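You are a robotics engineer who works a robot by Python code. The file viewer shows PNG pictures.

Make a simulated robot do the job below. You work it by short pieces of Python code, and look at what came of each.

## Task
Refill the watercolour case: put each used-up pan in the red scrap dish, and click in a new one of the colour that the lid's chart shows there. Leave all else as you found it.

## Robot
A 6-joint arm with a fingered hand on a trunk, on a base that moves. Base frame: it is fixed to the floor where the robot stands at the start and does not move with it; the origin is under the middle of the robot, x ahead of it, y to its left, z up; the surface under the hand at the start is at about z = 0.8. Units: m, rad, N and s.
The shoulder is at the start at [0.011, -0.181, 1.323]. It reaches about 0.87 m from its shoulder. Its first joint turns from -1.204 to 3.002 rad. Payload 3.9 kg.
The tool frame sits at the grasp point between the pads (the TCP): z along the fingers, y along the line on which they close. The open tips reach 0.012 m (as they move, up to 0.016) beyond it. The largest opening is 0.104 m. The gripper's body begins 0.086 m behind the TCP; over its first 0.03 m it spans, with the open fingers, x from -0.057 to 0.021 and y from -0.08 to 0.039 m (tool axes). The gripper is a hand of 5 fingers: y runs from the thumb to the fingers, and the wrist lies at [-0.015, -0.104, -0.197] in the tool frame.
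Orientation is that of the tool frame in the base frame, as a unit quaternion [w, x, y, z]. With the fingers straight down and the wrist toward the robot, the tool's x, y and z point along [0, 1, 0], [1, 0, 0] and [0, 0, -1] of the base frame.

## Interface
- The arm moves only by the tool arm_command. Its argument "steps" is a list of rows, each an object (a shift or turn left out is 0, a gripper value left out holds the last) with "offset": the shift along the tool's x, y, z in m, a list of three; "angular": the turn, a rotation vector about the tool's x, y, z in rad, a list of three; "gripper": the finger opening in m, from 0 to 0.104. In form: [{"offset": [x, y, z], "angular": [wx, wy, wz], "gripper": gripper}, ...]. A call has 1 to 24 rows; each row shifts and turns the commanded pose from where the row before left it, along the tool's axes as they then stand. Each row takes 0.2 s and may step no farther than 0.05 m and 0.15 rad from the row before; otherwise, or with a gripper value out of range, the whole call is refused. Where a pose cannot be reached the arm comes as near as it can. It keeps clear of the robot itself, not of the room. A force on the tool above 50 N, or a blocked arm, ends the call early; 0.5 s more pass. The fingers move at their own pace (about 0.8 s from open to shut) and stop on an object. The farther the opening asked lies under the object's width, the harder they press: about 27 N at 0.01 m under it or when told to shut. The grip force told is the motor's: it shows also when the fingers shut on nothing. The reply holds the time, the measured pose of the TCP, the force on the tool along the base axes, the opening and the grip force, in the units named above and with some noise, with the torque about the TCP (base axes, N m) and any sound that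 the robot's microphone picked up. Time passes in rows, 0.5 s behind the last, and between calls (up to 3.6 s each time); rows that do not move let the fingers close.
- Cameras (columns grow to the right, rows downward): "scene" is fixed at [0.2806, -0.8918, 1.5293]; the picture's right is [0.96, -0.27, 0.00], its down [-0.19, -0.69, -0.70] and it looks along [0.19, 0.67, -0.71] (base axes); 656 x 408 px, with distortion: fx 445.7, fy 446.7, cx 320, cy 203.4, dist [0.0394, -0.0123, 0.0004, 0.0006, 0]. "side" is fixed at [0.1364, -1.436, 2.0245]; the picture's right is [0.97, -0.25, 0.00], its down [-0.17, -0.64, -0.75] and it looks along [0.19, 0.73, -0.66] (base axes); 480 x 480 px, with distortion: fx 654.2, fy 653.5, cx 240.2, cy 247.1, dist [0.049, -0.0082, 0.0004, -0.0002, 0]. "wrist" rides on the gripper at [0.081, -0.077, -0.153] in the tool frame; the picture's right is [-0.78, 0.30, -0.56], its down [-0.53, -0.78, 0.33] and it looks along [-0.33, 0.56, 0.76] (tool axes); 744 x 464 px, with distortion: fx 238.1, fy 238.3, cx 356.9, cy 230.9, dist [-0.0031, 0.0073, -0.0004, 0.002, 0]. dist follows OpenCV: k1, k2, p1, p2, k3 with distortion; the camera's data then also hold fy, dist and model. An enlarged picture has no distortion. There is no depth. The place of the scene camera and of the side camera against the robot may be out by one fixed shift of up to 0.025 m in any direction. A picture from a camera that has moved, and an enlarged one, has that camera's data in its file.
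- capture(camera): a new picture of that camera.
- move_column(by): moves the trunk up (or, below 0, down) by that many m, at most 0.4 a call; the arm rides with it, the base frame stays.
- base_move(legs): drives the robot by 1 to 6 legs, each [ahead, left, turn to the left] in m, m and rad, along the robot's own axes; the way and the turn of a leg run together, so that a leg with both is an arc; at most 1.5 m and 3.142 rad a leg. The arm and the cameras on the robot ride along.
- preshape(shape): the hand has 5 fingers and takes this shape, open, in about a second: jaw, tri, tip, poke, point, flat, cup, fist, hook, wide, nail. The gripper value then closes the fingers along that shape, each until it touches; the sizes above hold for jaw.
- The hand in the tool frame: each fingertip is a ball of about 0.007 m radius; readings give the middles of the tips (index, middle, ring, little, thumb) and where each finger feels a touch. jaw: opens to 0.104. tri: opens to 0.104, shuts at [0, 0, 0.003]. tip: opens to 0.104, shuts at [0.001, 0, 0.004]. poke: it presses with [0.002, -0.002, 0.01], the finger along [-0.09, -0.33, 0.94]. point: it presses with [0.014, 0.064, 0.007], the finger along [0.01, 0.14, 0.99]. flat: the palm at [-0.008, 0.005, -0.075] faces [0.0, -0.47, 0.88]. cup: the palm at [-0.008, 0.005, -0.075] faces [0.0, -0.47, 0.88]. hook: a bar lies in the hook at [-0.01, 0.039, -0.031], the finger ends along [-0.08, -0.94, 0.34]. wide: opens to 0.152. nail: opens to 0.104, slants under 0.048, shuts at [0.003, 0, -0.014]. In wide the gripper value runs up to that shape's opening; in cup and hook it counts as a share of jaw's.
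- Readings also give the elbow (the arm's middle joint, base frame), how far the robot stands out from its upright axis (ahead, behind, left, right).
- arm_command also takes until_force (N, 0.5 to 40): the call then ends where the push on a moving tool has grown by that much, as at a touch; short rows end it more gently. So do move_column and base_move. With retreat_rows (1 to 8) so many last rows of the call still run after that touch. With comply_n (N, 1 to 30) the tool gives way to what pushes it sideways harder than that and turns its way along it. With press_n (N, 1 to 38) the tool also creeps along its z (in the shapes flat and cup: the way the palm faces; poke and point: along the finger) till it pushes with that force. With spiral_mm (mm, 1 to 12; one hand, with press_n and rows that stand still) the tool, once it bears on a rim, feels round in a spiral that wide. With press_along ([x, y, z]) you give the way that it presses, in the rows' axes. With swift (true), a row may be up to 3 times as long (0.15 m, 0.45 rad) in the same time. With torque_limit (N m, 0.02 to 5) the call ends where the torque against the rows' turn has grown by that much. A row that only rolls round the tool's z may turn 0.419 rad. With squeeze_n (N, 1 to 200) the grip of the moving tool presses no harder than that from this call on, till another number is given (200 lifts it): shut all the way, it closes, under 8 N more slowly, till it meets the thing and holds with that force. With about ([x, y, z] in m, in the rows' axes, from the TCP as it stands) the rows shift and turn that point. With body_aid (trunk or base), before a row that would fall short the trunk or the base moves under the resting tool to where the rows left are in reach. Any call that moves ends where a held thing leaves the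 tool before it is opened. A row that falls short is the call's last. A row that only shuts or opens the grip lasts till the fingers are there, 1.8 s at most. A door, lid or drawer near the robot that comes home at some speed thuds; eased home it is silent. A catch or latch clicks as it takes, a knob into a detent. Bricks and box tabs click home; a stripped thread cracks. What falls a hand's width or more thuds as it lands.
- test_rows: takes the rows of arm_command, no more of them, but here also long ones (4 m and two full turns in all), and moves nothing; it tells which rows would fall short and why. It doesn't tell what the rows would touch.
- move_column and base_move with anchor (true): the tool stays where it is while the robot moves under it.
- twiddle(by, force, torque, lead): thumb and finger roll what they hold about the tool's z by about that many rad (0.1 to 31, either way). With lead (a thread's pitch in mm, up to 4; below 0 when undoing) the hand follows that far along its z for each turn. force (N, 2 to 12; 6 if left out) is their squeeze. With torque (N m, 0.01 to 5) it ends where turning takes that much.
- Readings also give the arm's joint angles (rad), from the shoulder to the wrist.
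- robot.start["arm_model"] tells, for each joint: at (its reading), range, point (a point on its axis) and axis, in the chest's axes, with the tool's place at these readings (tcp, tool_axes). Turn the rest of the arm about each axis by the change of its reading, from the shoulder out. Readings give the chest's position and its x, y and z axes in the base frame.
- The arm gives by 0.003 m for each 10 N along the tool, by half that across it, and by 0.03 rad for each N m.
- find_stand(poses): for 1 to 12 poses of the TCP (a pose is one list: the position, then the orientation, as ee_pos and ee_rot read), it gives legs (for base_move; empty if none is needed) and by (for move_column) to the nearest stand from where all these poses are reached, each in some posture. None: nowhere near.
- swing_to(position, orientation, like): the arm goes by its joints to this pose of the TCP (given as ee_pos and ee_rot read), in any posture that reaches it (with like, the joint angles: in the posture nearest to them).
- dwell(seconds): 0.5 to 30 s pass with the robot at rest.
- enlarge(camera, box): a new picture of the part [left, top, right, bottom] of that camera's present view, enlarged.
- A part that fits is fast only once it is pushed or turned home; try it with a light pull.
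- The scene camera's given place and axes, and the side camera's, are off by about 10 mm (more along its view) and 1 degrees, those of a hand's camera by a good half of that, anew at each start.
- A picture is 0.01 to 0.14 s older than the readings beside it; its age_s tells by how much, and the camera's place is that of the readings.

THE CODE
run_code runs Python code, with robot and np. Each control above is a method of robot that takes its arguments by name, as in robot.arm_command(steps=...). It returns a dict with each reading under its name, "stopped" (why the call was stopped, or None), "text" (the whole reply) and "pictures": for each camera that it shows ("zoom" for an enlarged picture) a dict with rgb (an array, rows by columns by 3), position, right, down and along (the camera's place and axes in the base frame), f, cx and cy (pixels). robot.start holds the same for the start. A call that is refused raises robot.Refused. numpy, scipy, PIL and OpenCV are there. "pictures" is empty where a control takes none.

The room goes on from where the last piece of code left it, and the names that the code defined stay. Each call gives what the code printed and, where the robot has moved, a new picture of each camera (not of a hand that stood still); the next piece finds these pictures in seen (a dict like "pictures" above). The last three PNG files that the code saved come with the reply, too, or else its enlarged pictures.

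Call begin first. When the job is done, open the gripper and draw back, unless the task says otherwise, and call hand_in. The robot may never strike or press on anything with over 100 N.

Request:
begin()

```text
The code runs in /workdir/runs/start0.
t: 0.0
ee_pos: [0.5932, -0.3156, 1.0643]
ee_rot: [-0.001, 0.707, 0.707, 0.001]
contact_force: [0.4, 0.8, 0.4]
torque: [0.01, 0.02, 0.01]
grip_width: 0.1038
finger_force: 0.1
shape: jaw
fingertips: [[0.0063, 0.0578, 0.0037], [-0.0106, 0.059, 0.0036], [-0.0281, 0.0587, -0.0003], [-0.0426, 0.0566, -0.0178], [-0.0011, -0.0587, 0.0015]]
joint angles: [0.684, 0.241, 0.0, 1.588, 0.239, -1.623, 0.003]
elbow: [0.237, -0.2606, 1.0921]
trunk travel left (down, up): [-0.425, 0.032]
robot x, y, heading: [0.003, -0.001, 0.002]
stands out: [0.669, 0.284, 0.284, 0.378]
chest position: [-0.027, -0.0035, 1.3229]
chest axes: [[1.0, 0.0, -0.0049], [0.0, 1.0, 0.0026], [0.0049, -0.0026, 1.0]]
at 0 s; pictures: scene, wrist, side
```

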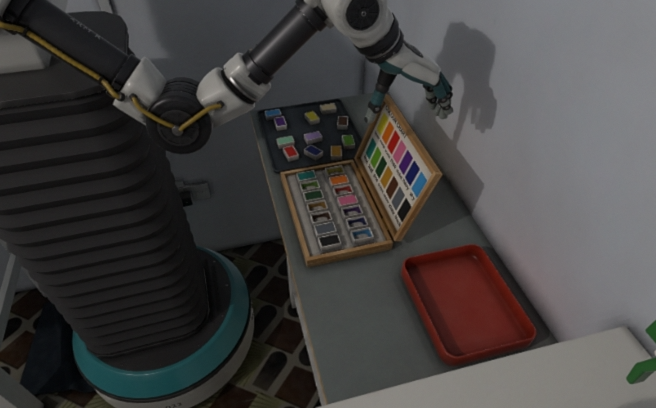

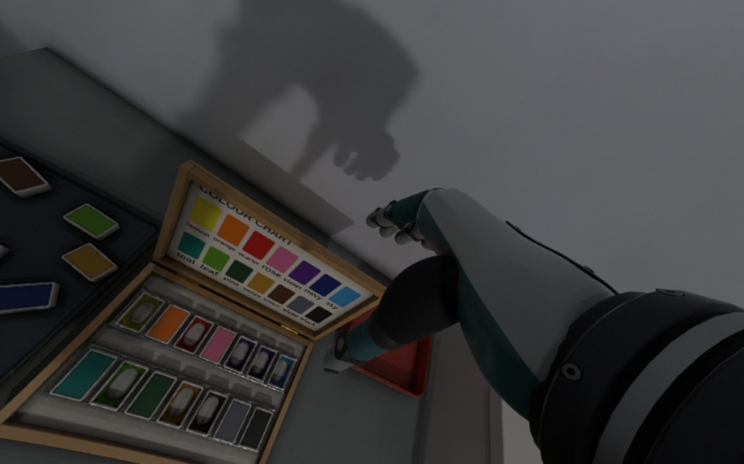

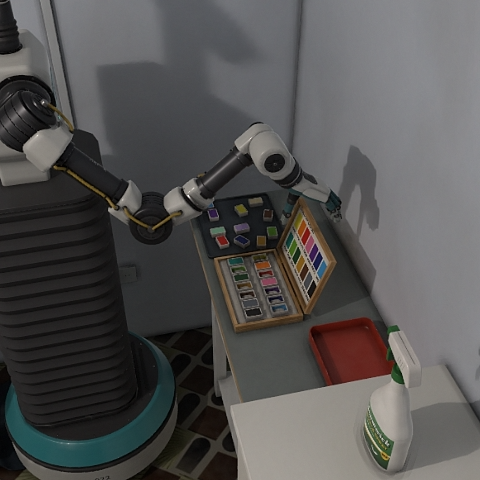

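```python
import numpy as np, cv2
from PIL import Image
print(robot.start.keys())
for k,v in robot.start['pictures'].items():
    print(k,{a:(b if a!='rgb' else b.shape) for a,b in v.items()})
print(robot.start['arm_model'])
def save(p,name,gain=1.0):
    a=np.clip(p['rgb'].astype(float)*gain,0,255).astype(np.uint8)
    Image.fromarray(a).save(name)
r=robot.enlarge(camera='scene',box=[270,140,410,270]); save(r['pictures']['zoom'],'a.png',1.5)
print({a:(b if a!='rgb' else b.shape) for a,b in r['pictures']['zoom'].items()})
r=robot.enlarge(camera='scene',box=[250,85,380,180]); save(r['pictures']['zoom'],'b.png',1.5)
r=robot.enlarge(camera='wrist',box=[0,150,400,464]); save(r['pictures']['zoom'],'c.png',2)
```

```text
dict_keys(['stopped', 'text', 't', 'ee_pos', 'ee_rot', 'contact_force', 'torque', 'grip_width', 'finger_force', 'shape', 'fingertips', 'joint angles', 'elbow', 'trunk travel left (down, up)', 'robot x, y, heading', 'stands out', 'chest position', 'chest axes', 'pictures', 'arm_model'])
scene {'position': array([ 0.2806, -0.8918,  1.5293]), 'right': array([ 0.9642, -0.2652,  0.    ]), 'down': array([-0.1894, -0.6887, -0.6999]), 'along': array([ 0.1856,  0.6748, -0.7143]), 'f': 445.7, 'cx': 320.0, 'cy': 203.4, 'fy': 446.7, 'dist': array([ 0.0394, -0.0123,  0.0004,  0.0006,  0.    ]), 'model': 'radial', 'age_s': 0.071, 'rgb': (408, 656, 3)}
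wrist {'position': array([ 0.5165, -0.236 ,  1.2183]), 'right': array([ 0.2956, -0.7772,  0.5554]), 'down': array([-0.7771, -0.5338, -0.3334]), 'along': array([ 0.5556, -0.3331, -0.7618]), 'f': 238.1, 'cx': 356.9, 'cy': 230.9, 'fy': 238.3, 'dist': array([-0.0031,  0.0073, -0.0004,  0.002 ,  0.    ]), 'model': 'radial', 'age_s': 0.023, 'rgb': (464, 744, 3)}
side {'position': array([ 0.1364, -1.436 ,  2.0245]), 'right': array([ 0.9671, -0.2545,  0.    ]), 'down': array([-0.1681, -0.6387, -0.7509]), 'along': array([ 0.1911,  0.7262, -0.6604]), 'f': 654.2, 'cx': 240.2, 'cy': 247.1, 'fy': 653.5, 'dist': array([ 0.049 , -0.0082,  0.0004, -0.0002,  0.    ]), 'model': 'radial', 'age_s': 0.054, 'rgb': (480, 480, 3)}
{'at': [0.68365, 0.24051, 0.0, 1.58895, 0.23946, -1.62246, 0.00349], 'range': [[-1.15192, 2.96706], [-0.40143, 2.56563], [0.0, 0.0], [0.03491, 2.51327], [-2.86234, 2.86234], [-2.00713, 2.00713], [-3.00197, 3.00197]], 'point': [[0.0381, -0.1081, 0.0014], [0.0381, -0.1778, 0.0015], [0.0991, -0.2016, -0.0731], [0.2646, -0.2572, -0.2282], [0.3573, -0.2638, -0.1877], [0.5148, -0.3243, -0.0541], [0.5481, -0.3245, -0.0979]], 'axis': [[0.0, -1.0, 0.0026], [-0.7744, -0.0017, -0.6327], [0.0, 0.0, 0.0], [-0.1507, -0.9707, 0.187], [0.7631, 0.006, 0.6462], [0.0026, -1.0, 0.0063], [0.6059, -0.0034, -0.7955]], 'slides': [False, False, False, False, False, False, False], 'tcp': [0.6202, -0.3102, -0.2509], 'tool_axes': [[0.0002, 1.0, -0.0042], [1.0, -0.0001, 0.0052], [0.0052, -0.0042, -1.0]]}
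{'position': array([ 0.2806, -0.8918,  1.5293]), 'right': array([ 0.9642, -0.2652,  0.    ]), 'down': array([-0.1894, -0.6887, -0.6999]), 'along': array([ 0.1856,  0.6748, -0.7143]), 'f': 1416.2, 'cx': 264.6, 'cy': 200.6, 'age_s': 0.071, 'rgb': (412, 656, 3)}
at 0 s; pictures: a.png, b.png, c.png
```

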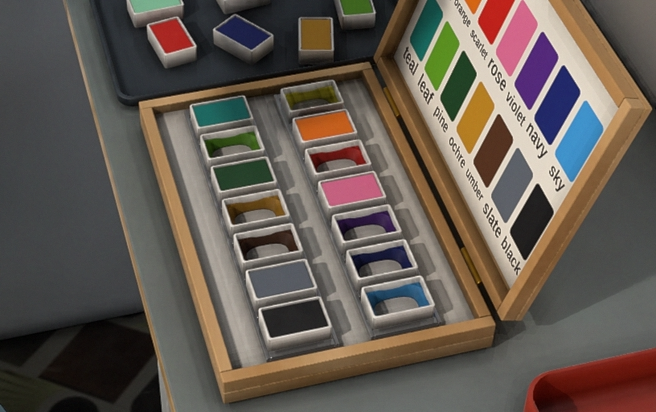

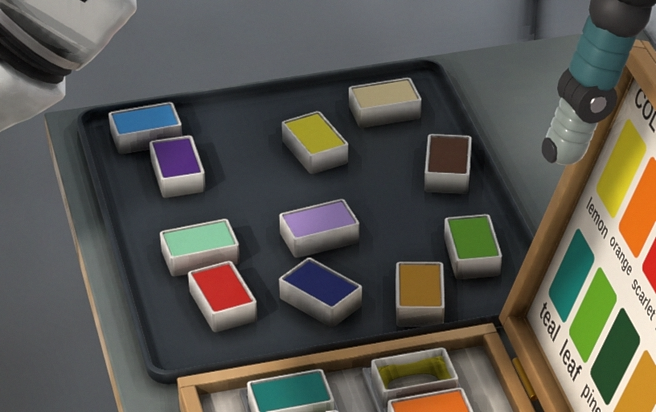

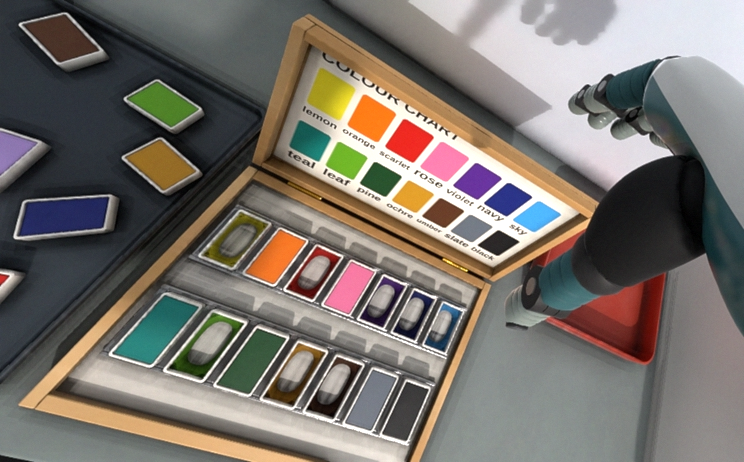

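```python
r=robot.enlarge(camera='scene',box=[290,205,390,267]); save(r['pictures']['zoom'],'a.png',1.5); Z1=r['pictures']['zoom']
r=robot.enlarge(camera='side',box=[205,245,315,340]); save(r['pictures']['zoom'],'b.png',1.5); Z2=r['pictures']['zoom']
r=robot.enlarge(camera='wrist',box=[40,275,200,420]); save(r['pictures']['zoom'],'c.png',2.2); Z3=r['pictures']['zoom']
for Z in (Z1,Z2,Z3): print({a:(b if a!='rgb' else b.shape) for a,b in Z.items()})
```

```text
{'position': array([ 0.2806, -0.8918,  1.5293]), 'right': array([ 0.9642, -0.2652,  0.    ]), 'down': array([-0.1894, -0.6887, -0.6999]), 'along': array([ 0.1856,  0.6748, -0.7143]), 'f': 2925.5, 'cx': 196.9, 'cy': -7.8, 'age_s': 0.071, 'rgb': (412, 656, 3)}
{'position': array([ 0.1364, -1.436 ,  2.0245]), 'right': array([ 0.9671, -0.2545,  0.    ]), 'down': array([-0.1681, -0.6387, -0.7509]), 'along': array([ 0.1911,  0.7262, -0.6604]), 'f': 2856.0, 'cx': 153.4, 'cy': 41.7, 'age_s': 0.054, 'rgb': (480, 480, 3)}
{'position': array([ 0.5165, -0.236 ,  1.2183]), 'right': array([ 0.2956, -0.7772,  0.5554]), 'down': array([-0.7771, -0.5338, -0.3334]), 'along': array([ 0.5556, -0.3331, -0.7618]), 'f': 758.4, 'cx': 1122.2, 'cy': -139.3, 'age_s': 0.023, 'rgb': (462, 744, 3)}
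at 0 s; pictures: a.png, b.png, c.png
```

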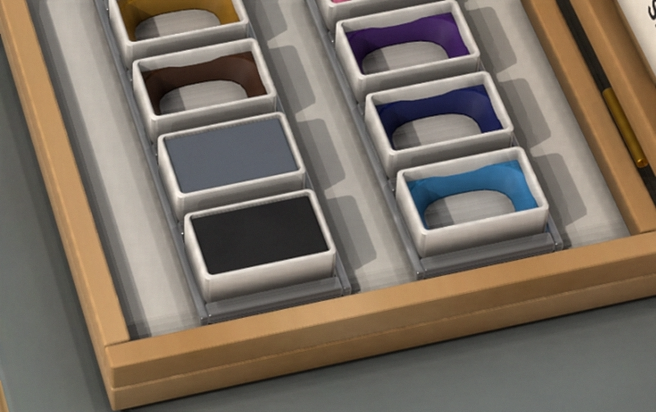

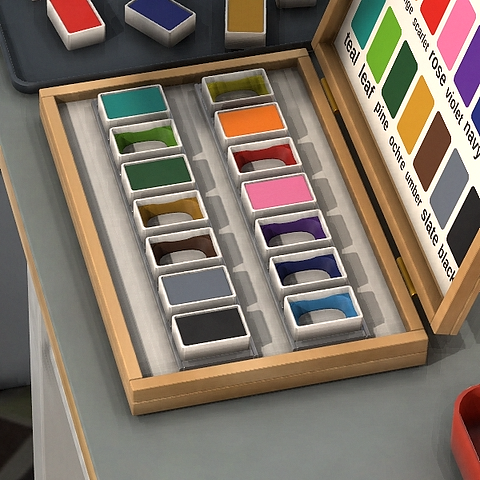

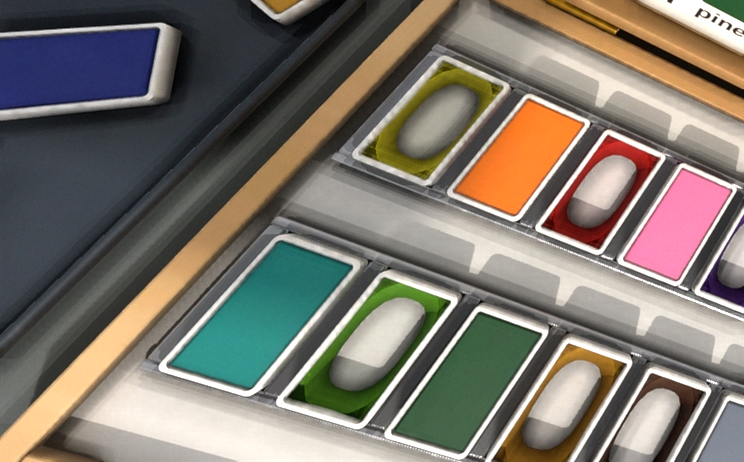

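```python
from scipy.spatial.transform import Rotation as Rot
def ray(p,uv):
    u,v=uv
    fy=p.get('fy',p['f'])
    if 'dist' in p:
        K=np.array([[p['f'],0,p['cx']],[0,fy,p['cy']],[0,0,1.]])
        x,y=cv2.undistortPoints(np.array([[[u,v]]],float),K,np.array(p['dist'],float))[0,0]
    else:
        x,y=(u-p['cx'])/p['f'],(v-p['cy'])/fy
    d=x*np.array(p['right'])+y*np.array(p['down'])+np.array(p['along'])
    return np.array(p['position']),d/np.linalg.norm(d)
def proj(p,X):
    X=np.atleast_2d(X)-np.array(p['position'])
    c=np.stack([X@p['right'],X@p['down'],X@p['along']],1)
    fy=p.get('fy',p['f'])
    K=np.array([[p['f'],0,p['cx']],[0,fy,p['cy']],[0,0,1.]])
    return cv2.projectPoints(c,np.zeros(3),np.zeros(3),K,np.array(p.get('dist',np.zeros(5)),float))[0][:,0]
def tri(obs):
    A=np.zeros((3,3));b=np.zeros(3);R=[ray(p,uv) for p,uv in obs]
    for o,d in R:
        M=np.eye(3)-np.outer(d,d);A+=M;b+=M@o
    X=np.linalg.solve(A,b)
    return X,[np.linalg.norm(np.cross(X-o,d)) for o,d in R]
def onz(p,uv,z):
    o,d=ray(p,uv);return o+d*(z-o[2])/d[2]
np.set_printoptions(precision=4,suppress=True,linewidth=150)
w=[(280,236),(366,262),(258,394),(160,368)]
s=[(161,84),(168,112),(104,122),(98,93)]
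for a,b in zip(w,s): print(tri([(Z3,a),(Z2,b)]))
w=[(443,55),(511,87),(428,185),(352,152)]
s=[(265,68),(272,96),(208,105),(202,76)]
for a,b in zip(w,s): print(tri([(Z3,a),(Z2,b)]))
S=robot.start['pictures']
print('lid top left',tri([(S['wrist'],(187,162)),(S['scene'],(388,97)),(S['side'],(303,198))]))
print('lid top right',tri([(S['scene'],(441,174)),(S['side'],(335,265)),(S['wrist'],(386,291))]))
print('case front left',tri([(S['wrist'],(0,430)),(S['scene'],(281,172)),(S['side'],(214,259))]))
```

```text
(array([ 0.4761, -0.1695,  0.836 ]), [np.float64(0.0015579626745881653), np.float64(0.0015579626745881744)])
(array([ 0.4753, -0.1939,  0.8341]), [np.float64(0.002705744662353695), np.float64(0.0027057446623537968)])
(array([ 0.4358, -0.1926,  0.8332]), [np.float64(0.003488745165527995), np.float64(0.0034887451655279634)])
(array([ 0.4373, -0.1677,  0.8352]), [np.float64(0.0025333840009304823), np.float64(0.0025333840009305547)])
(array([ 0.5418, -0.1716,  0.8365]), [np.float64(0.0007471591607149541), np.float64(0.0007471591607147574)])
(array([ 0.54  , -0.1964,  0.8352]), [np.float64(0.001608908693181925), np.float64(0.001608908693181946)])
(array([ 0.5009, -0.1942,  0.8345]), [np.float64(0.0029181263863190562), np.float64(0.0029181263863189157)])
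(array([ 0.5032, -0.1692,  0.8363]), [np.float64(0.0021410179431174126), np.float64(0.0021410179431171333)])
lid top left (array([ 0.63  , -0.1643,  1.0149]), [np.float64(0.004331625842287884), np.float64(0.012336184093635433), np.float64(0.013153745585363655)])
lid top right (array([ 0.6345, -0.3986,  0.9959]), [np.float64(0.01770261921943318), np.float64(0.016027351984782015), np.float64(0.00433821106370201)])
case front left (array([ 0.4031, -0.1566,  0.8497]), [np.float64(0.014254641092945542), np.float64(0.019825059224541662), np.float64(0.01200358870703668)])
at 0 s; pictures: none, as the robot has not moved
```

```python
ST={'r':robot.start}
def Rq(q): return Rot.from_quat([q[1],q[2],q[3],q[0]])
def qR(R):
    x,y,z,w=R.as_quat(); return [w,x,y,z]
R0=Rot.from_matrix(np.array([[0,1,0],[1,0,0],[0,0,-1.]]).T)
def upd(r):
    if 'ee_pos' in r: ST['r']=r
    return r
def pose():
    r=ST['r'];return np.array(r['ee_pos']),Rq(r['ee_rot'])
def show(r,keys=('t','ee_pos','contact_force','torque','grip_width','finger_force','stopped')):
    print({k:(np.round(r[k],4).tolist() if isinstance(r.get(k),(list,np.ndarray)) else r.get(k)) for k in keys})
def rows_to(p0,Ra,p1,Rb,step=0.04,ang=0.12,grip=None,nmin=1):
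    dR=(Ra.inv()*Rb).as_rotvec()
    n=max(nmin,int(np.ceil(np.linalg.norm(p1-p0)/step)),int(np.ceil(np.linalg.norm(dR)/ang)))
    rows=[]
    for i in range(n):
        Ri=Ra*Rot.from_rotvec(dR*i/n)
        row={'offset':Ri.inv().apply((p1-p0)/n).tolist(),'angular':(dR/n).tolist()}
        if grip is not None: row['gripper']=grip
        rows.append(row)
    return rows
def goto(p,R=None,step=0.04,ang=0.12,grip=None,**kw):
    p0,Ra=pose()
    if R is None:R=Ra
    rows=rows_to(p0,Ra,np.array(p,float),R,step,ang,grip)
    for i in range(0,len(rows),24):
        r=upd(robot.arm_command(steps=rows[i:i+24],**kw))
        if r['stopped']: print('STOP',r['stopped']);break
    return r
r=goto([0.47,-0.25,1.08],R0);print(r['text'])
for sh in ['tip','nail','tri']:
    r=upd(robot.preshape(shape=sh));print(sh,r['grip_width'],r['fingertips'])
    for g in [0.052,0.039,0.025]:
        r=upd(robot.arm_command(steps=[{'gripper':g}]));print(g,r['grip_width'],r['fingertips'])
r=upd(robot.preshape(shape='tip'))
r=upd(robot.arm_command(steps=[{'gripper':0.05}]));print(r['text'])
```

```text
t: 2.0
ee_pos: [0.4696, -0.2484, 1.0821]
ee_rot: [-0.001, 0.707, 0.707, 0.001]
contact_force: [0.3, 0.5, -0.1]
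torque: [0.02, 0.0, 0.02]
grip_width: 0.1034
finger_force: 0.0
shape: jaw
fingertips: [[0.0063, 0.0578, 0.0037], [-0.0106, 0.059, 0.0036], [-0.0281, 0.0587, -0.0003], [-0.0426, 0.0566, -0.0178], [-0.0011, -0.0587, 0.0015]]
joint angles: [0.44, 0.091, 0.0, 2.154, 0.094, -1.943, 0.054]
elbow: [0.1749, -0.2125, 1.0389]
joints allow a turn about the tool's z of: [0.698, -1.222]
trunk travel left (down, up): [-0.425, 0.032]
robot x, y, heading: [0.003, -0.001, 0.002]
stands out: [0.546, 0.284, 0.284, 0.31]
chest position: [-0.0283, -0.0027, 1.322]
chest axes: [[1.0, 0.0, -0.0043], [0.0, 1.0, 0.0021], [0.0043, -0.0021, 1.0]]
tip 0.0975 [[-0.0005, 0.0584, 0.0022], [-0.01, -0.0037, -0.0428], [-0.0248, -0.0079, -0.0516], [-0.036, -0.0085, -0.0557], [-0.0011, -0.0587, 0.0015]]
0.052 0.0516 [[-0.0006, 0.0331, 0.0038], [-0.0083, -0.0043, -0.0472], [-0.0249, -0.0067, -0.0556], [-0.0353, -0.0075, -0.0617], [0.0, -0.0343, 0.003]]
0.039 0.0377 [[0.0003, 0.0265, 0.0036], [-0.0083, -0.0043, -0.0472], [-0.0249, -0.0067, -0.0556], [-0.0353, -0.0075, -0.0617], [-0.0006, -0.027, 0.0035]]
0.025 0.025 [[-0.0002, 0.0197, 0.0038], [-0.0083, -0.0043, -0.0472], [-0.0249, -0.0067, -0.0556], [-0.0353, -0.0075, -0.0617], [0.0002, -0.0211, 0.0027]]
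nail 0.0895 [[0.0003, 0.0583, 0.0019], [-0.0083, -0.0043, -0.0472], [-0.0249, -0.0067, -0.0556], [-0.0353, -0.0075, -0.0617], [0.0005, -0.0581, 0.001]]
0.052 0.0531 [[0.0011, 0.0277, -0.0102], [-0.0086, -0.0049, -0.0479], [-0.0256, -0.0073, -0.057], [-0.036, -0.008, -0.0629], [-0.0002, -0.0301, -0.0088]]
0.039 0.0382 [[0.0024, 0.0266, -0.0139], [-0.0089, -0.0037, -0.0468], [-0.0252, -0.0059, -0.0553], [-0.0367, -0.0081, -0.0617], [0.0006, -0.0275, -0.015]]
0.025 0.0247 [[0.0027, 0.0203, -0.0139], [-0.0096, -0.004, -0.0488], [-0.0254, -0.0068, -0.0558], [-0.0355, -0.0078, -0.0609], [0.0019, -0.0193, -0.0146]]
tri 0.1001 [[0.0077, 0.0581, 0.0036], [-0.0092, 0.054, 0.0041], [-0.0248, -0.0071, -0.0553], [-0.0369, -0.0085, -0.0621], [0.0012, -0.0582, 0.0016]]
0.052 0.051 [[0.0079, 0.0329, 0.004], [-0.0083, 0.0326, 0.0036], [-0.0248, -0.0071, -0.0553], [-0.036, -0.0077, -0.0617], [0.0004, -0.0328, 0.0027]]
0.039 0.0386 [[0.008, 0.0269, 0.0043], [-0.0091, 0.0257, 0.0039], [-0.0248, -0.0071, -0.0553], [-0.0369, -0.0079, -0.0617], [0.0005, -0.0268, 0.0027]]
0.025 0.0223 [[0.0083, 0.0194, 0.0039], [-0.0087, 0.0199, 0.0042], [-0.0252, -0.0071, -0.0564], [-0.0364, -0.0079, -0.0631], [0.0003, -0.0199, 0.0038]]
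t: 19.2
ee_pos: [0.4696, -0.2483, 1.0819]
ee_rot: [-0.001, 0.707, 0.707, 0.001]
contact_force: [-0.5, 0.0, -0.4]
mean force: [0.21, 0.03, 0.0]
torque: [-0.03, -0.01, -0.01]
grip_width: 0.046
finger_force: 0.1
shape: tip
fingertips: [[-0.0003, 0.0328, 0.0045], [-0.0094, -0.0043, -0.0481], [-0.0256, -0.0071, -0.0561], [-0.0363, -0.007, -0.0614], [0.0001, -0.0322, 0.0032]]
joint angles: [0.44, 0.091, 0.0, 2.154, 0.096, -1.943, 0.054]
elbow: [0.1749, -0.2125, 1.0389]
joints allow a turn about the tool's z of: [0.698, -1.222]
trunk travel left (down, up): [-0.425, 0.032]
robot x, y, heading: [0.003, -0.001, 0.002]
stands out: [0.523, 0.284, 0.284, 0.31]
chest position: [-0.0283, -0.0028, 1.322]
chest axes: [[1.0, 0.0, -0.0043], [0.0, 1.0, 0.0022], [0.0043, -0.0022, 1.0]]
at 19 s; pictures: scene, wrist, side
```

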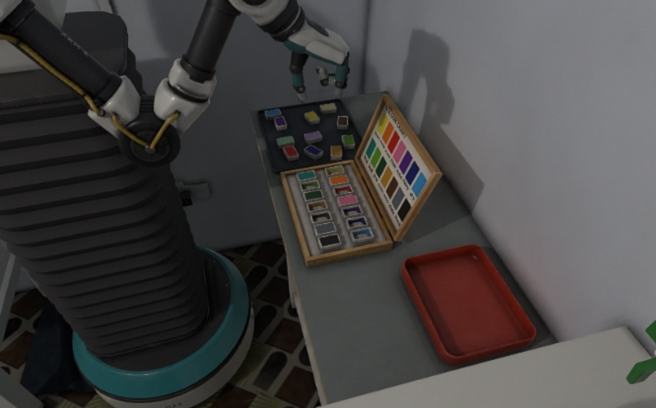

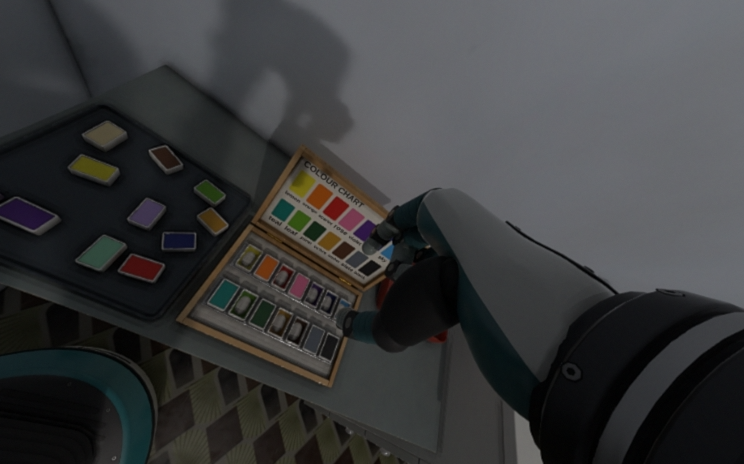

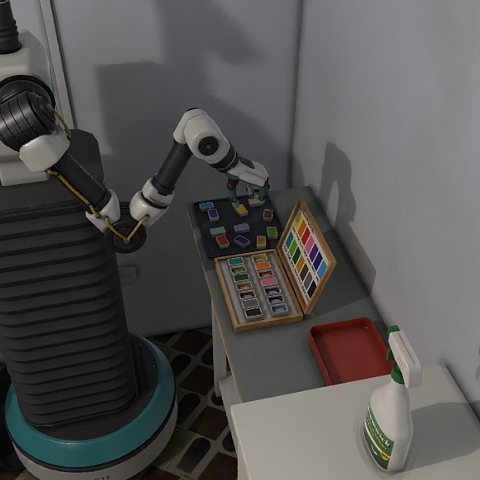

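```python
def zoom(cam,box,name=None,gain=1.6):
    r=robot.enlarge(camera=cam,box=[int(round(b)) for b in box]);p=r['pictures']['zoom']
    if name: save(p,name,gain)
    return p
def zoomat(cam,X,w,name=None,gain=1.6,pic=None):
    if pic is None: pic=robot.capture(camera=cam)['pictures'][cam]
    u,v=proj(pic,X)[0];H,W=pic['rgb'].shape[:2];h=w*H/W
    u=np.clip(u,w/2,W-w/2);v=np.clip(v,h/2,H-h/2)
    return zoom(cam,[u-w/2,v-h/2,u+w/2,v+h/2],name,gain)
r=robot.capture(camera='wrist');print(r.keys());print(r['text'])
p,R=pose()
A=zoomat('scene',p+[0,0,0.03],130,'a.png')
B=zoomat('side',p+[0,0,0.03],90,'b.png')
C=zoomat('wrist',p,200,'c.png',2.5)
tips=p+R.apply(np.array(ST['r']['fingertips'])[[0,4]])
for Z in (A,B,C):print(proj(Z,tips))
def Ryaw(a): return Rot.from_rotvec([0,0,a])*R0
def test(p1,R1):
    p0,Ra=pose();rows=rows_to(p0,Ra,np.array(p1,float),R1,0.2,0.3)
    return robot.test_rows(steps=rows)['text']
for pos in ([0.5,-0.1,0.83],[0.44,0.0,0.83],[0.56,-0.05,0.83],[0.455,-0.3,0.83],[0.52,-0.38,0.83],[0.6,-0.55,0.85]):
    for a in (0,1.57,-1.57):
        print(pos,a,test(pos,Ryaw(a)))
```

```text
dict_keys(['stopped', 'text', 'taken', 'pictures'])
taken
[[414.6754 276.9589]
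 [236.5648 301.162 ]]
[[308.7685 290.1715]
 [167.6174 310.0117]]
[[402.5911 113.9524]
 [313.9143 375.9663]]
[0.5, -0.1, 0.83] 0 would fall short: row 1, 2 (row 1: the arm would meet the robot's body; short by 0.037 m and 0.0 rad; no clear posture reaches the last pose from here; it does with the base 0.0 m ahead and 0.1 to the left; it does with the tool turned by [0.367, 0.367, 0.0] rad about the base axes; with body_aid the robot looks for a place from which the rows are in reach)
fingertips at the last pose, as now bent (base frame): [[0.531, -0.102, 0.825], [0.495, -0.111, 0.877], [0.492, -0.127, 0.886], [0.491, -0.138, 0.892], [0.467, -0.102, 0.826]]
[0.5, -0.1, 0.83] 1.57 every row is in reach
fingertips at the last pose, as now bent (base frame): [[0.5, -0.07, 0.825], [0.509, -0.106, 0.878], [0.525, -0.109, 0.886], [0.536, -0.11, 0.892], [0.5, -0.134, 0.827]]
[0.5, -0.1, 0.83] -1.57 would fall short: row 2, 3, 4, 5, 6 (row 2: the arm would meet the robot's body; short by 0.045 m and 0.227 rad; no clear posture reaches the last pose from here; it does with the base 0.0 m ahead and 0.1 to the left; it does with the tool turned by [0.262, 0.0, 0.0] rad about the base axes; with body_aid the robot looks for a place from which the rows are in reach)
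fingertips at the last pose, as now bent (base frame): [[0.5, -0.134, 0.826], [0.491, -0.098, 0.878], [0.475, -0.095, 0.885], [0.464, -0.094, 0.891], [0.499, -0.07, 0.826]]
[0.44, 0.0, 0.83] 0 would fall short: row 1, 2 (row 1: the arm would meet the robot's body; short by 0.104 m and 0.0 rad; no clear posture reaches the last pose from here; it does with the base -0.141 m ahead and 0.141 to the left; with body_aid the robot looks for a place from which the rows are in reach)
fingertips at the last pose, as now bent (base frame): [[0.471, -0.002, 0.825], [0.435, -0.011, 0.877], [0.432, -0.027, 0.885], [0.431, -0.038, 0.891], [0.407, -0.002, 0.826]]
[0.44, 0.0, 0.83] 1.57 would fall short: row 4, 5, 6 (row 4: the arm would meet the robot's body; short by 0.033 m and 0.14 rad; another posture of the arm reaches the last pose; with body_aid the robot looks for a place from which the rows are in reach)
fingertips at the last pose, as now bent (base frame): [[0.44, 0.03, 0.825], [0.449, -0.006, 0.877], [0.465, -0.009, 0.885], [0.476, -0.01, 0.891], [0.439, -0.034, 0.826]]
[0.44, 0.0, 0.83] -1.57 would fall short: row 1, 2, 3, 4, 5, 6 (row 1: the arm would meet the robot's body; short by 0.012 m and 0.052 rad; no clear posture reaches the last pose from here; it does with the base 0.0 m ahead and 0.2 to the left; with body_aid the robot looks for a place from which the rows are in reach)
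fingertips at the last pose, as now bent (base frame): [[0.44, -0.034, 0.825], [0.43, 0.002, 0.877], [0.414, 0.005, 0.885], [0.403, 0.006, 0.891], [0.439, 0.03, 0.826]]
[0.56, -0.05, 0.83] 0 would fall short: row 1, 2 (row 1: the arm would meet the robot's body; short by 0.066 m and 0.0 rad; no clear posture reaches the last pose from here; it does with the base -0.071 m ahead and 0.071 to the left; it does with the tool turned by [0.367, 0.367, 0.0] rad about the base axes; with body_aid the robot looks for a place from which the rows are in reach)
fingertips at the last pose, as now bent (base frame): [[0.591, -0.052, 0.825], [0.555, -0.061, 0.877], [0.552, -0.077, 0.885], [0.551, -0.088, 0.891], [0.527, -0.052, 0.826]]
[0.56, -0.05, 0.83] 1.57 every row is in reach
fingertips at the last pose, as now bent (base frame): [[0.559, -0.02, 0.825], [0.568, -0.056, 0.877], [0.584, -0.059, 0.885], [0.595, -0.06, 0.891], [0.559, -0.084, 0.826]]
[0.56, -0.05, 0.83] -1.57 would fall short: row 2, 3, 4, 5, 6 (row 2: the arm would meet the robot's body; short by 0.056 m and 0.244 rad; no clear posture reaches the last pose from here; it does with the base 0.0 m ahead and 0.1 to the left and the trunk moved by -0.15; with body_aid the robot looks for a place from which the rows are in reach)
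fingertips at the last pose, as now bent (base frame): [[0.559, -0.084, 0.825], [0.55, -0.048, 0.877], [0.534, -0.045, 0.885], [0.523, -0.044, 0.891], [0.559, -0.02, 0.826]]
[0.455, -0.3, 0.83] 0 every row is in reach
fingertips at the last pose, as now bent (base frame): [[0.486, -0.302, 0.827], [0.45, -0.311, 0.879], [0.447, -0.327, 0.887], [0.446, -0.338, 0.893], [0.422, -0.302, 0.828]]
[0.455, -0.3, 0.83] 1.57 every row is in reach
fingertips at the last pose, as now bent (base frame): [[0.454, -0.27, 0.826], [0.463, -0.306, 0.878], [0.479, -0.309, 0.886], [0.49, -0.31, 0.892], [0.454, -0.334, 0.828]]
[0.455, -0.3, 0.83] -1.57 every row is in reach
fingertips at the last pose, as now bent (base frame): [[0.454, -0.334, 0.827], [0.445, -0.298, 0.878], [0.429, -0.295, 0.886], [0.418, -0.294, 0.892], [0.454, -0.27, 0.827]]
[0.52, -0.38, 0.83] 0 every row is in reach
fingertips at the last pose, as now bent (base frame): [[0.551, -0.382, 0.827], [0.515, -0.391, 0.879], [0.512, -0.407, 0.887], [0.511, -0.418, 0.893], [0.487, -0.382, 0.828]]
[0.52, -0.38, 0.83] 1.57 would fall short: row 6 (row 6: the arm is stretched; short by 0.021 m and 0.122 rad; the last pose is in reach with the trunk moved by -0.15 m; with body_aid the robot looks for a place from which the rows are in reach)
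fingertips at the last pose, as now bent (base frame): [[0.519, -0.35, 0.827], [0.528, -0.386, 0.879], [0.544, -0.389, 0.887], [0.555, -0.39, 0.893], [0.519, -0.414, 0.828]]
[0.52, -0.38, 0.83] -1.57 every row is in reach
fingertips at the last pose, as now bent (base frame): [[0.519, -0.414, 0.827], [0.51, -0.378, 0.879], [0.494, -0.375, 0.887], [0.483, -0.374, 0.893], [0.519, -0.35, 0.828]]
[0.6, -0.55, 0.85] 0 would fall short: row 3 (row 3: the arm is stretched; short by 0.034 m and 0.0 rad; the last pose is in reach with the trunk moved by -0.2 m; with body_aid the robot looks for a place from which the rows are in reach)
fingertips at the last pose, as now bent (base frame): [[0.631, -0.552, 0.848], [0.595, -0.561, 0.9], [0.592, -0.577, 0.908], [0.591, -0.588, 0.914], [0.567, -0.552, 0.849]]
[0.6, -0.55, 0.85] 1.57 would fall short: row 4, 5, 6 (row 4: the arm is stretched; short by 0.006 m and 0.017 rad; no clear posture reaches the last pose from here; it does with the base 0.141 m ahead and -0.141 to the left and the trunk moved by -0.15; with body_aid the robot looks for a place from which the rows are in reach)
fingertips at the last pose, as now bent (base frame): [[0.599, -0.52, 0.848], [0.608, -0.556, 0.9], [0.624, -0.559, 0.908], [0.635, -0.56, 0.914], [0.599, -0.584, 0.849]]
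[0.6, -0.55, 0.85] -1.57 would fall short: row 6 (row 6: the arm is stretched; short by 0.045 m and 0.175 rad; the last pose is in reach with the trunk moved by -0.2 m; with body_aid the robot looks for a place from which the rows are in reach)
fingertips at the last pose, as now bent (base frame): [[0.599, -0.584, 0.848], [0.59, -0.548, 0.9], [0.574, -0.545, 0.908], [0.563, -0.544, 0.914], [0.599, -0.52, 0.849]]
at 19 s; pictures: scene, wrist, side, a.png, b.png, c.png
```

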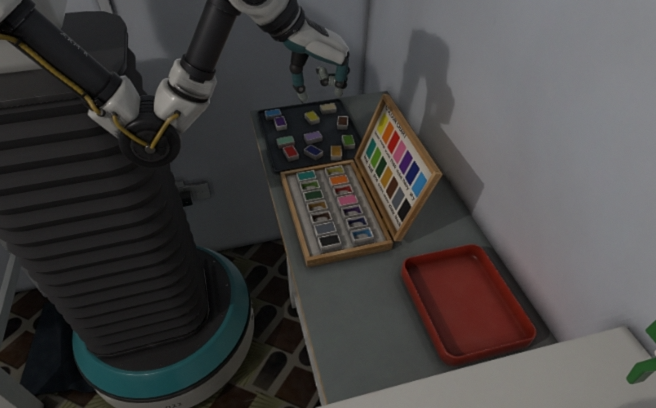

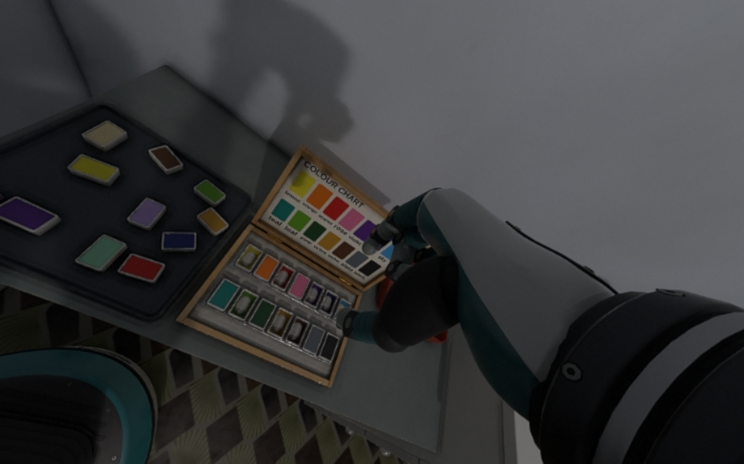

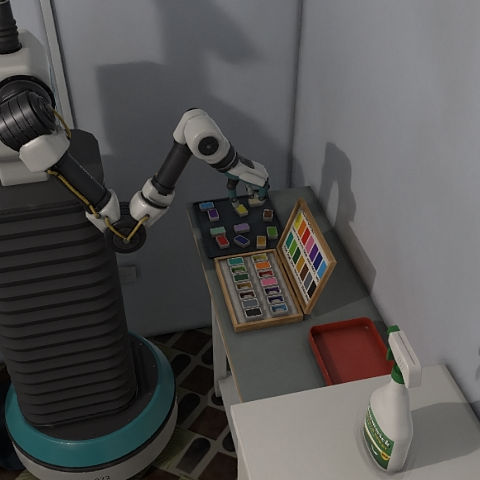

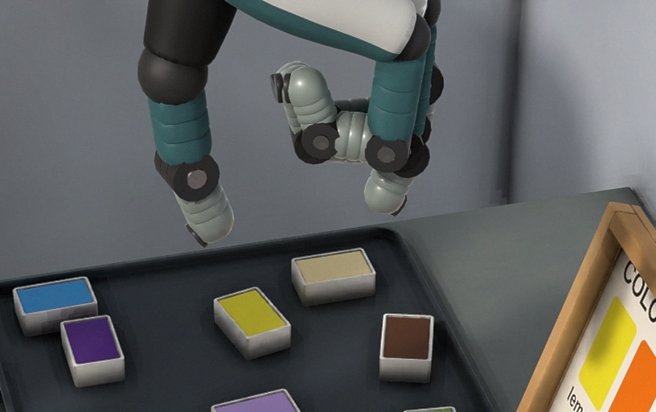

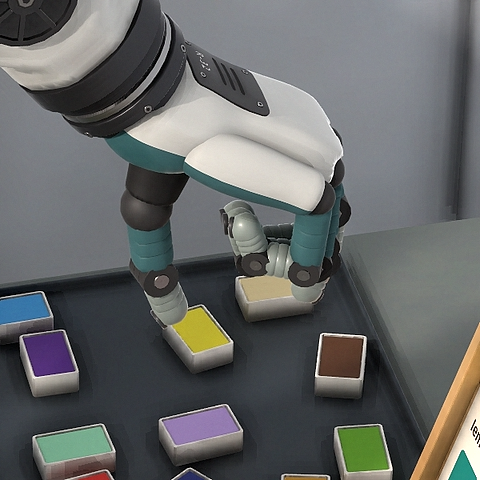

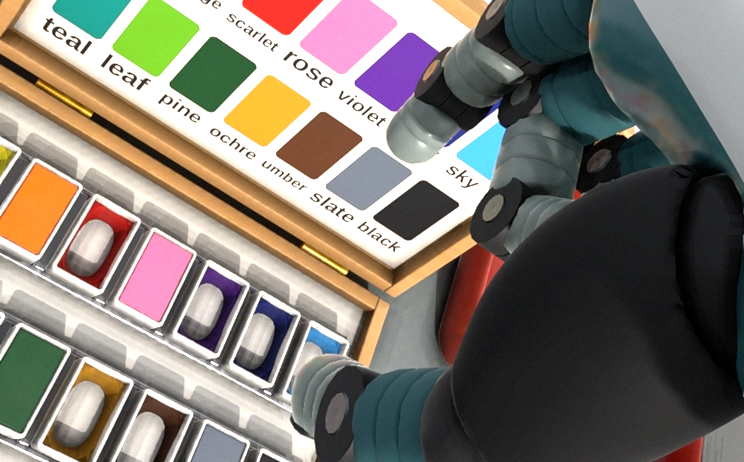

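```python
import time
SUR=[]
def grab(cam='wrist'):
    return robot.capture(camera=cam)['pictures'][cam]
def survey(targets):
    r=upd(robot.dwell(seconds=0.5))
    full=grab()
    d={'p':np.array(r['ee_pos']),'q':np.array(r['ee_rot']),'full':full,'z':[]}
    for X,w in targets:
        dist=np.linalg.norm(np.array(X)-full['position'])
        d['z'].append(zoomat('wrist',X,np.clip(238*w/dist,124,700),pic=full))
    SUR.append(d);return d
TG=[([0.49,-0.27,0.835],0.36),([0.60,-0.28,0.92],0.3),([0.5,-0.03,0.82],0.42)]
t0=time.time()
d=survey(TG);print(time.time()-t0)
for pos,a in [([0.47,-0.36,1.0],0),([0.47,-0.3,0.95],0.5),([0.46,-0.36,0.96],-0.6),([0.47,-0.2,0.98],0.3),([0.49,-0.12,0.98],1.2)]:
    print(pos,a,test(pos,Ryaw(a)).split('\n')[0])
r=goto([0.47,-0.36,1.0],R0);show(r)
d=survey(TG)
for i,z in enumerate(d['z']): save(z,'abc'[i]+'.png',2)
```

```text
2.6393983364105225
[0.47, -0.36, 1.0] 0 every row is in reach
[0.47, -0.3, 0.95] 0.5 every row is in reach
[0.46, -0.36, 0.96] -0.6 every row is in reach
[0.47, -0.2, 0.98] 0.3 every row is in reach
[0.49, -0.12, 0.98] 1.2 every row is in reach
{'t': 21.0, 'ee_pos': [0.4673, -0.3618, 0.9997], 'contact_force': [-0.1, -0.4, 0.6], 'torque': [-0.03, -0.01, 0.01], 'grip_width': 0.0486, 'finger_force': 0.0, 'stopped': None}
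at 22 s; pictures: scene, wrist, side, a.png, b.png, c.png
```

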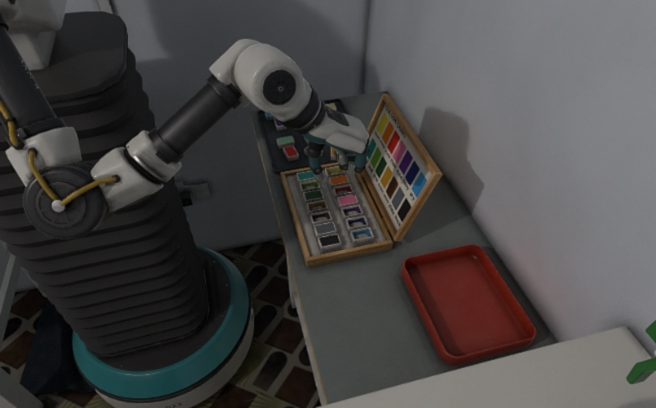

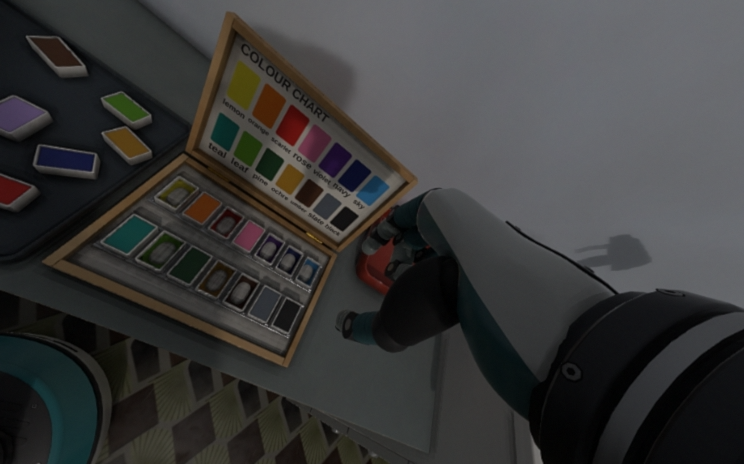

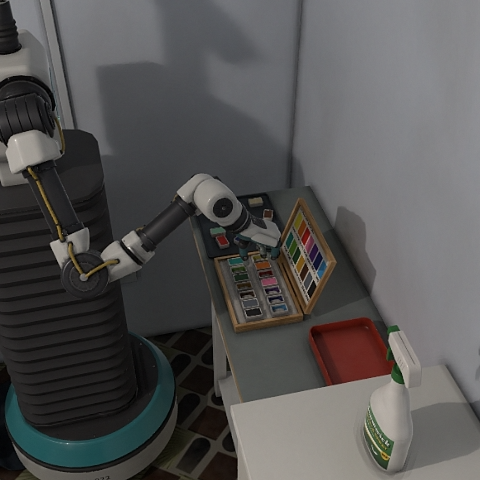

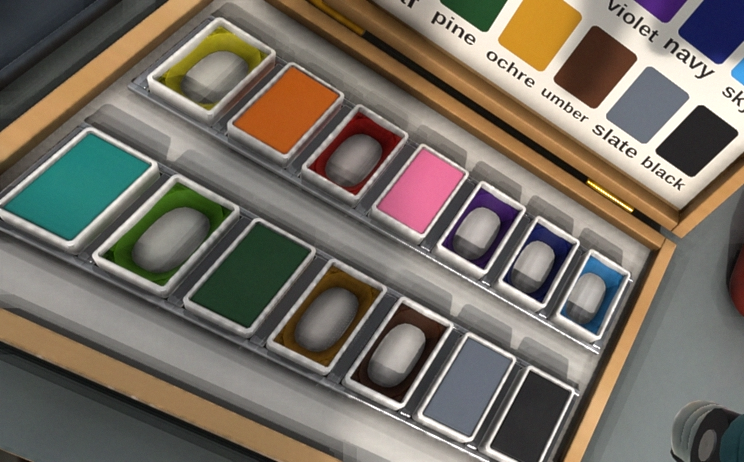

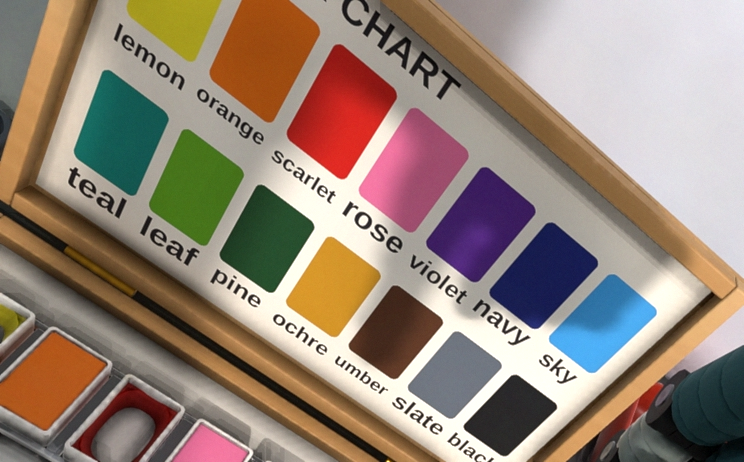

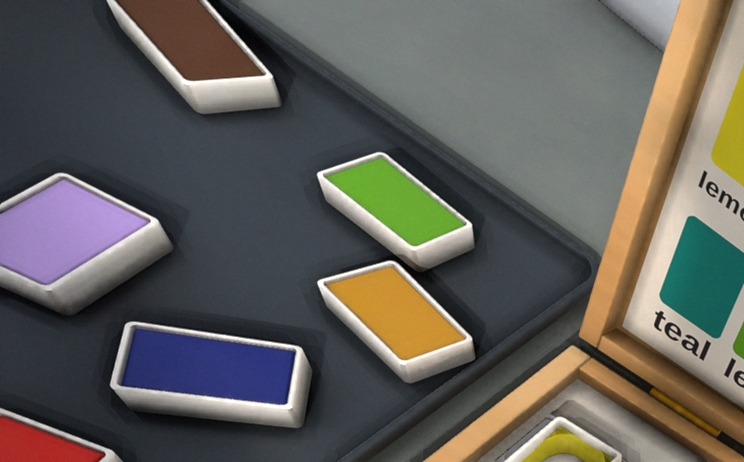

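```python
for pos,a in [([0.46,-0.38,0.96],-0.6),([0.47,-0.32,0.93],0.0),([0.47,-0.3,0.95],0.5),([0.47,-0.2,0.98],0.3),([0.49,-0.12,0.98],1.2),([0.49,-0.04,0.95],1.3)]:
    tx=test(pos,Ryaw(a)).split('\n')[0];print(tx)
    if 'every' not in tx: continue
    r=goto(pos,Ryaw(a),step=0.03);show(r)
    d=survey(TG)
def sheet(ims,name,cols=2,gain=2):
    H=max(i.shape[0] for i in ims);W=max(i.shape[1] for i in ims)
    rows=(len(ims)+cols-1)//cols
    S=np.zeros((rows*H,cols*W,3),np.uint8)
    for k,i in enumerate(ims):
        S[k//cols*H:k//cols*H+i.shape[0],k%cols*W:k%cols*W+i.shape[1]]=np.clip(i.astype(float)*gain,0,255)
    Image.fromarray(S).save(name)
sheet([d['full']['rgb'] for d in SUR[2:]],'a.png')
```

```text
every row is in reach
{'t': 23.2, 'ee_pos': [0.4605, -0.3783, 0.9625], 'contact_force': [-0.3, 0.2, 0.6], 'torque': [0.02, 0.0, 0.03], 'grip_width': 0.0486, 'finger_force': 0.0, 'stopped': None}
every row is in reach
{'t': 25.9, 'ee_pos': [0.4717, -0.3213, 0.9275], 'contact_force': [0.2, -0.3, -0.4], 'torque': [-0.04, -0.01, 0.01], 'grip_width': 0.0486, 'finger_force': 0.0, 'stopped': None}
every row is in reach
{'t': 27.8, 'ee_pos': [0.4713, -0.3013, 0.9523], 'contact_force': [0.1, 0.1, 0.0], 'torque': [0.05, -0.01, 0.02], 'grip_width': 0.0486, 'finger_force': 0.0, 'stopped': None}
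every row is in reach
{'t': 29.7, 'ee_pos': [0.4681, -0.1983, 0.9812], 'contact_force': [0.9, -0.4, -0.1], 'torque': [0.02, 0.01, -0.01], 'grip_width': 0.0486, 'finger_force': 0.1, 'stopped': None}
every row is in reach
{'t': 32.3, 'ee_pos': [0.4909, -0.1207, 0.9766], 'contact_force': [-0.3, 0.1, 1.0], 'torque': [-0.01, 0.01, 0.0], 'grip_width': 0.0486, 'finger_force': 0.0, 'stopped': None}
would fall short: row 1 (row 1: the arm would meet the robot's body; short by 0.02 m and 0.017 rad; another posture of the arm reaches the last pose; with body_aid the robot looks for a place from which the rows are in reach)
at 33 s; pictures: scene, wrist, side, a.png
```

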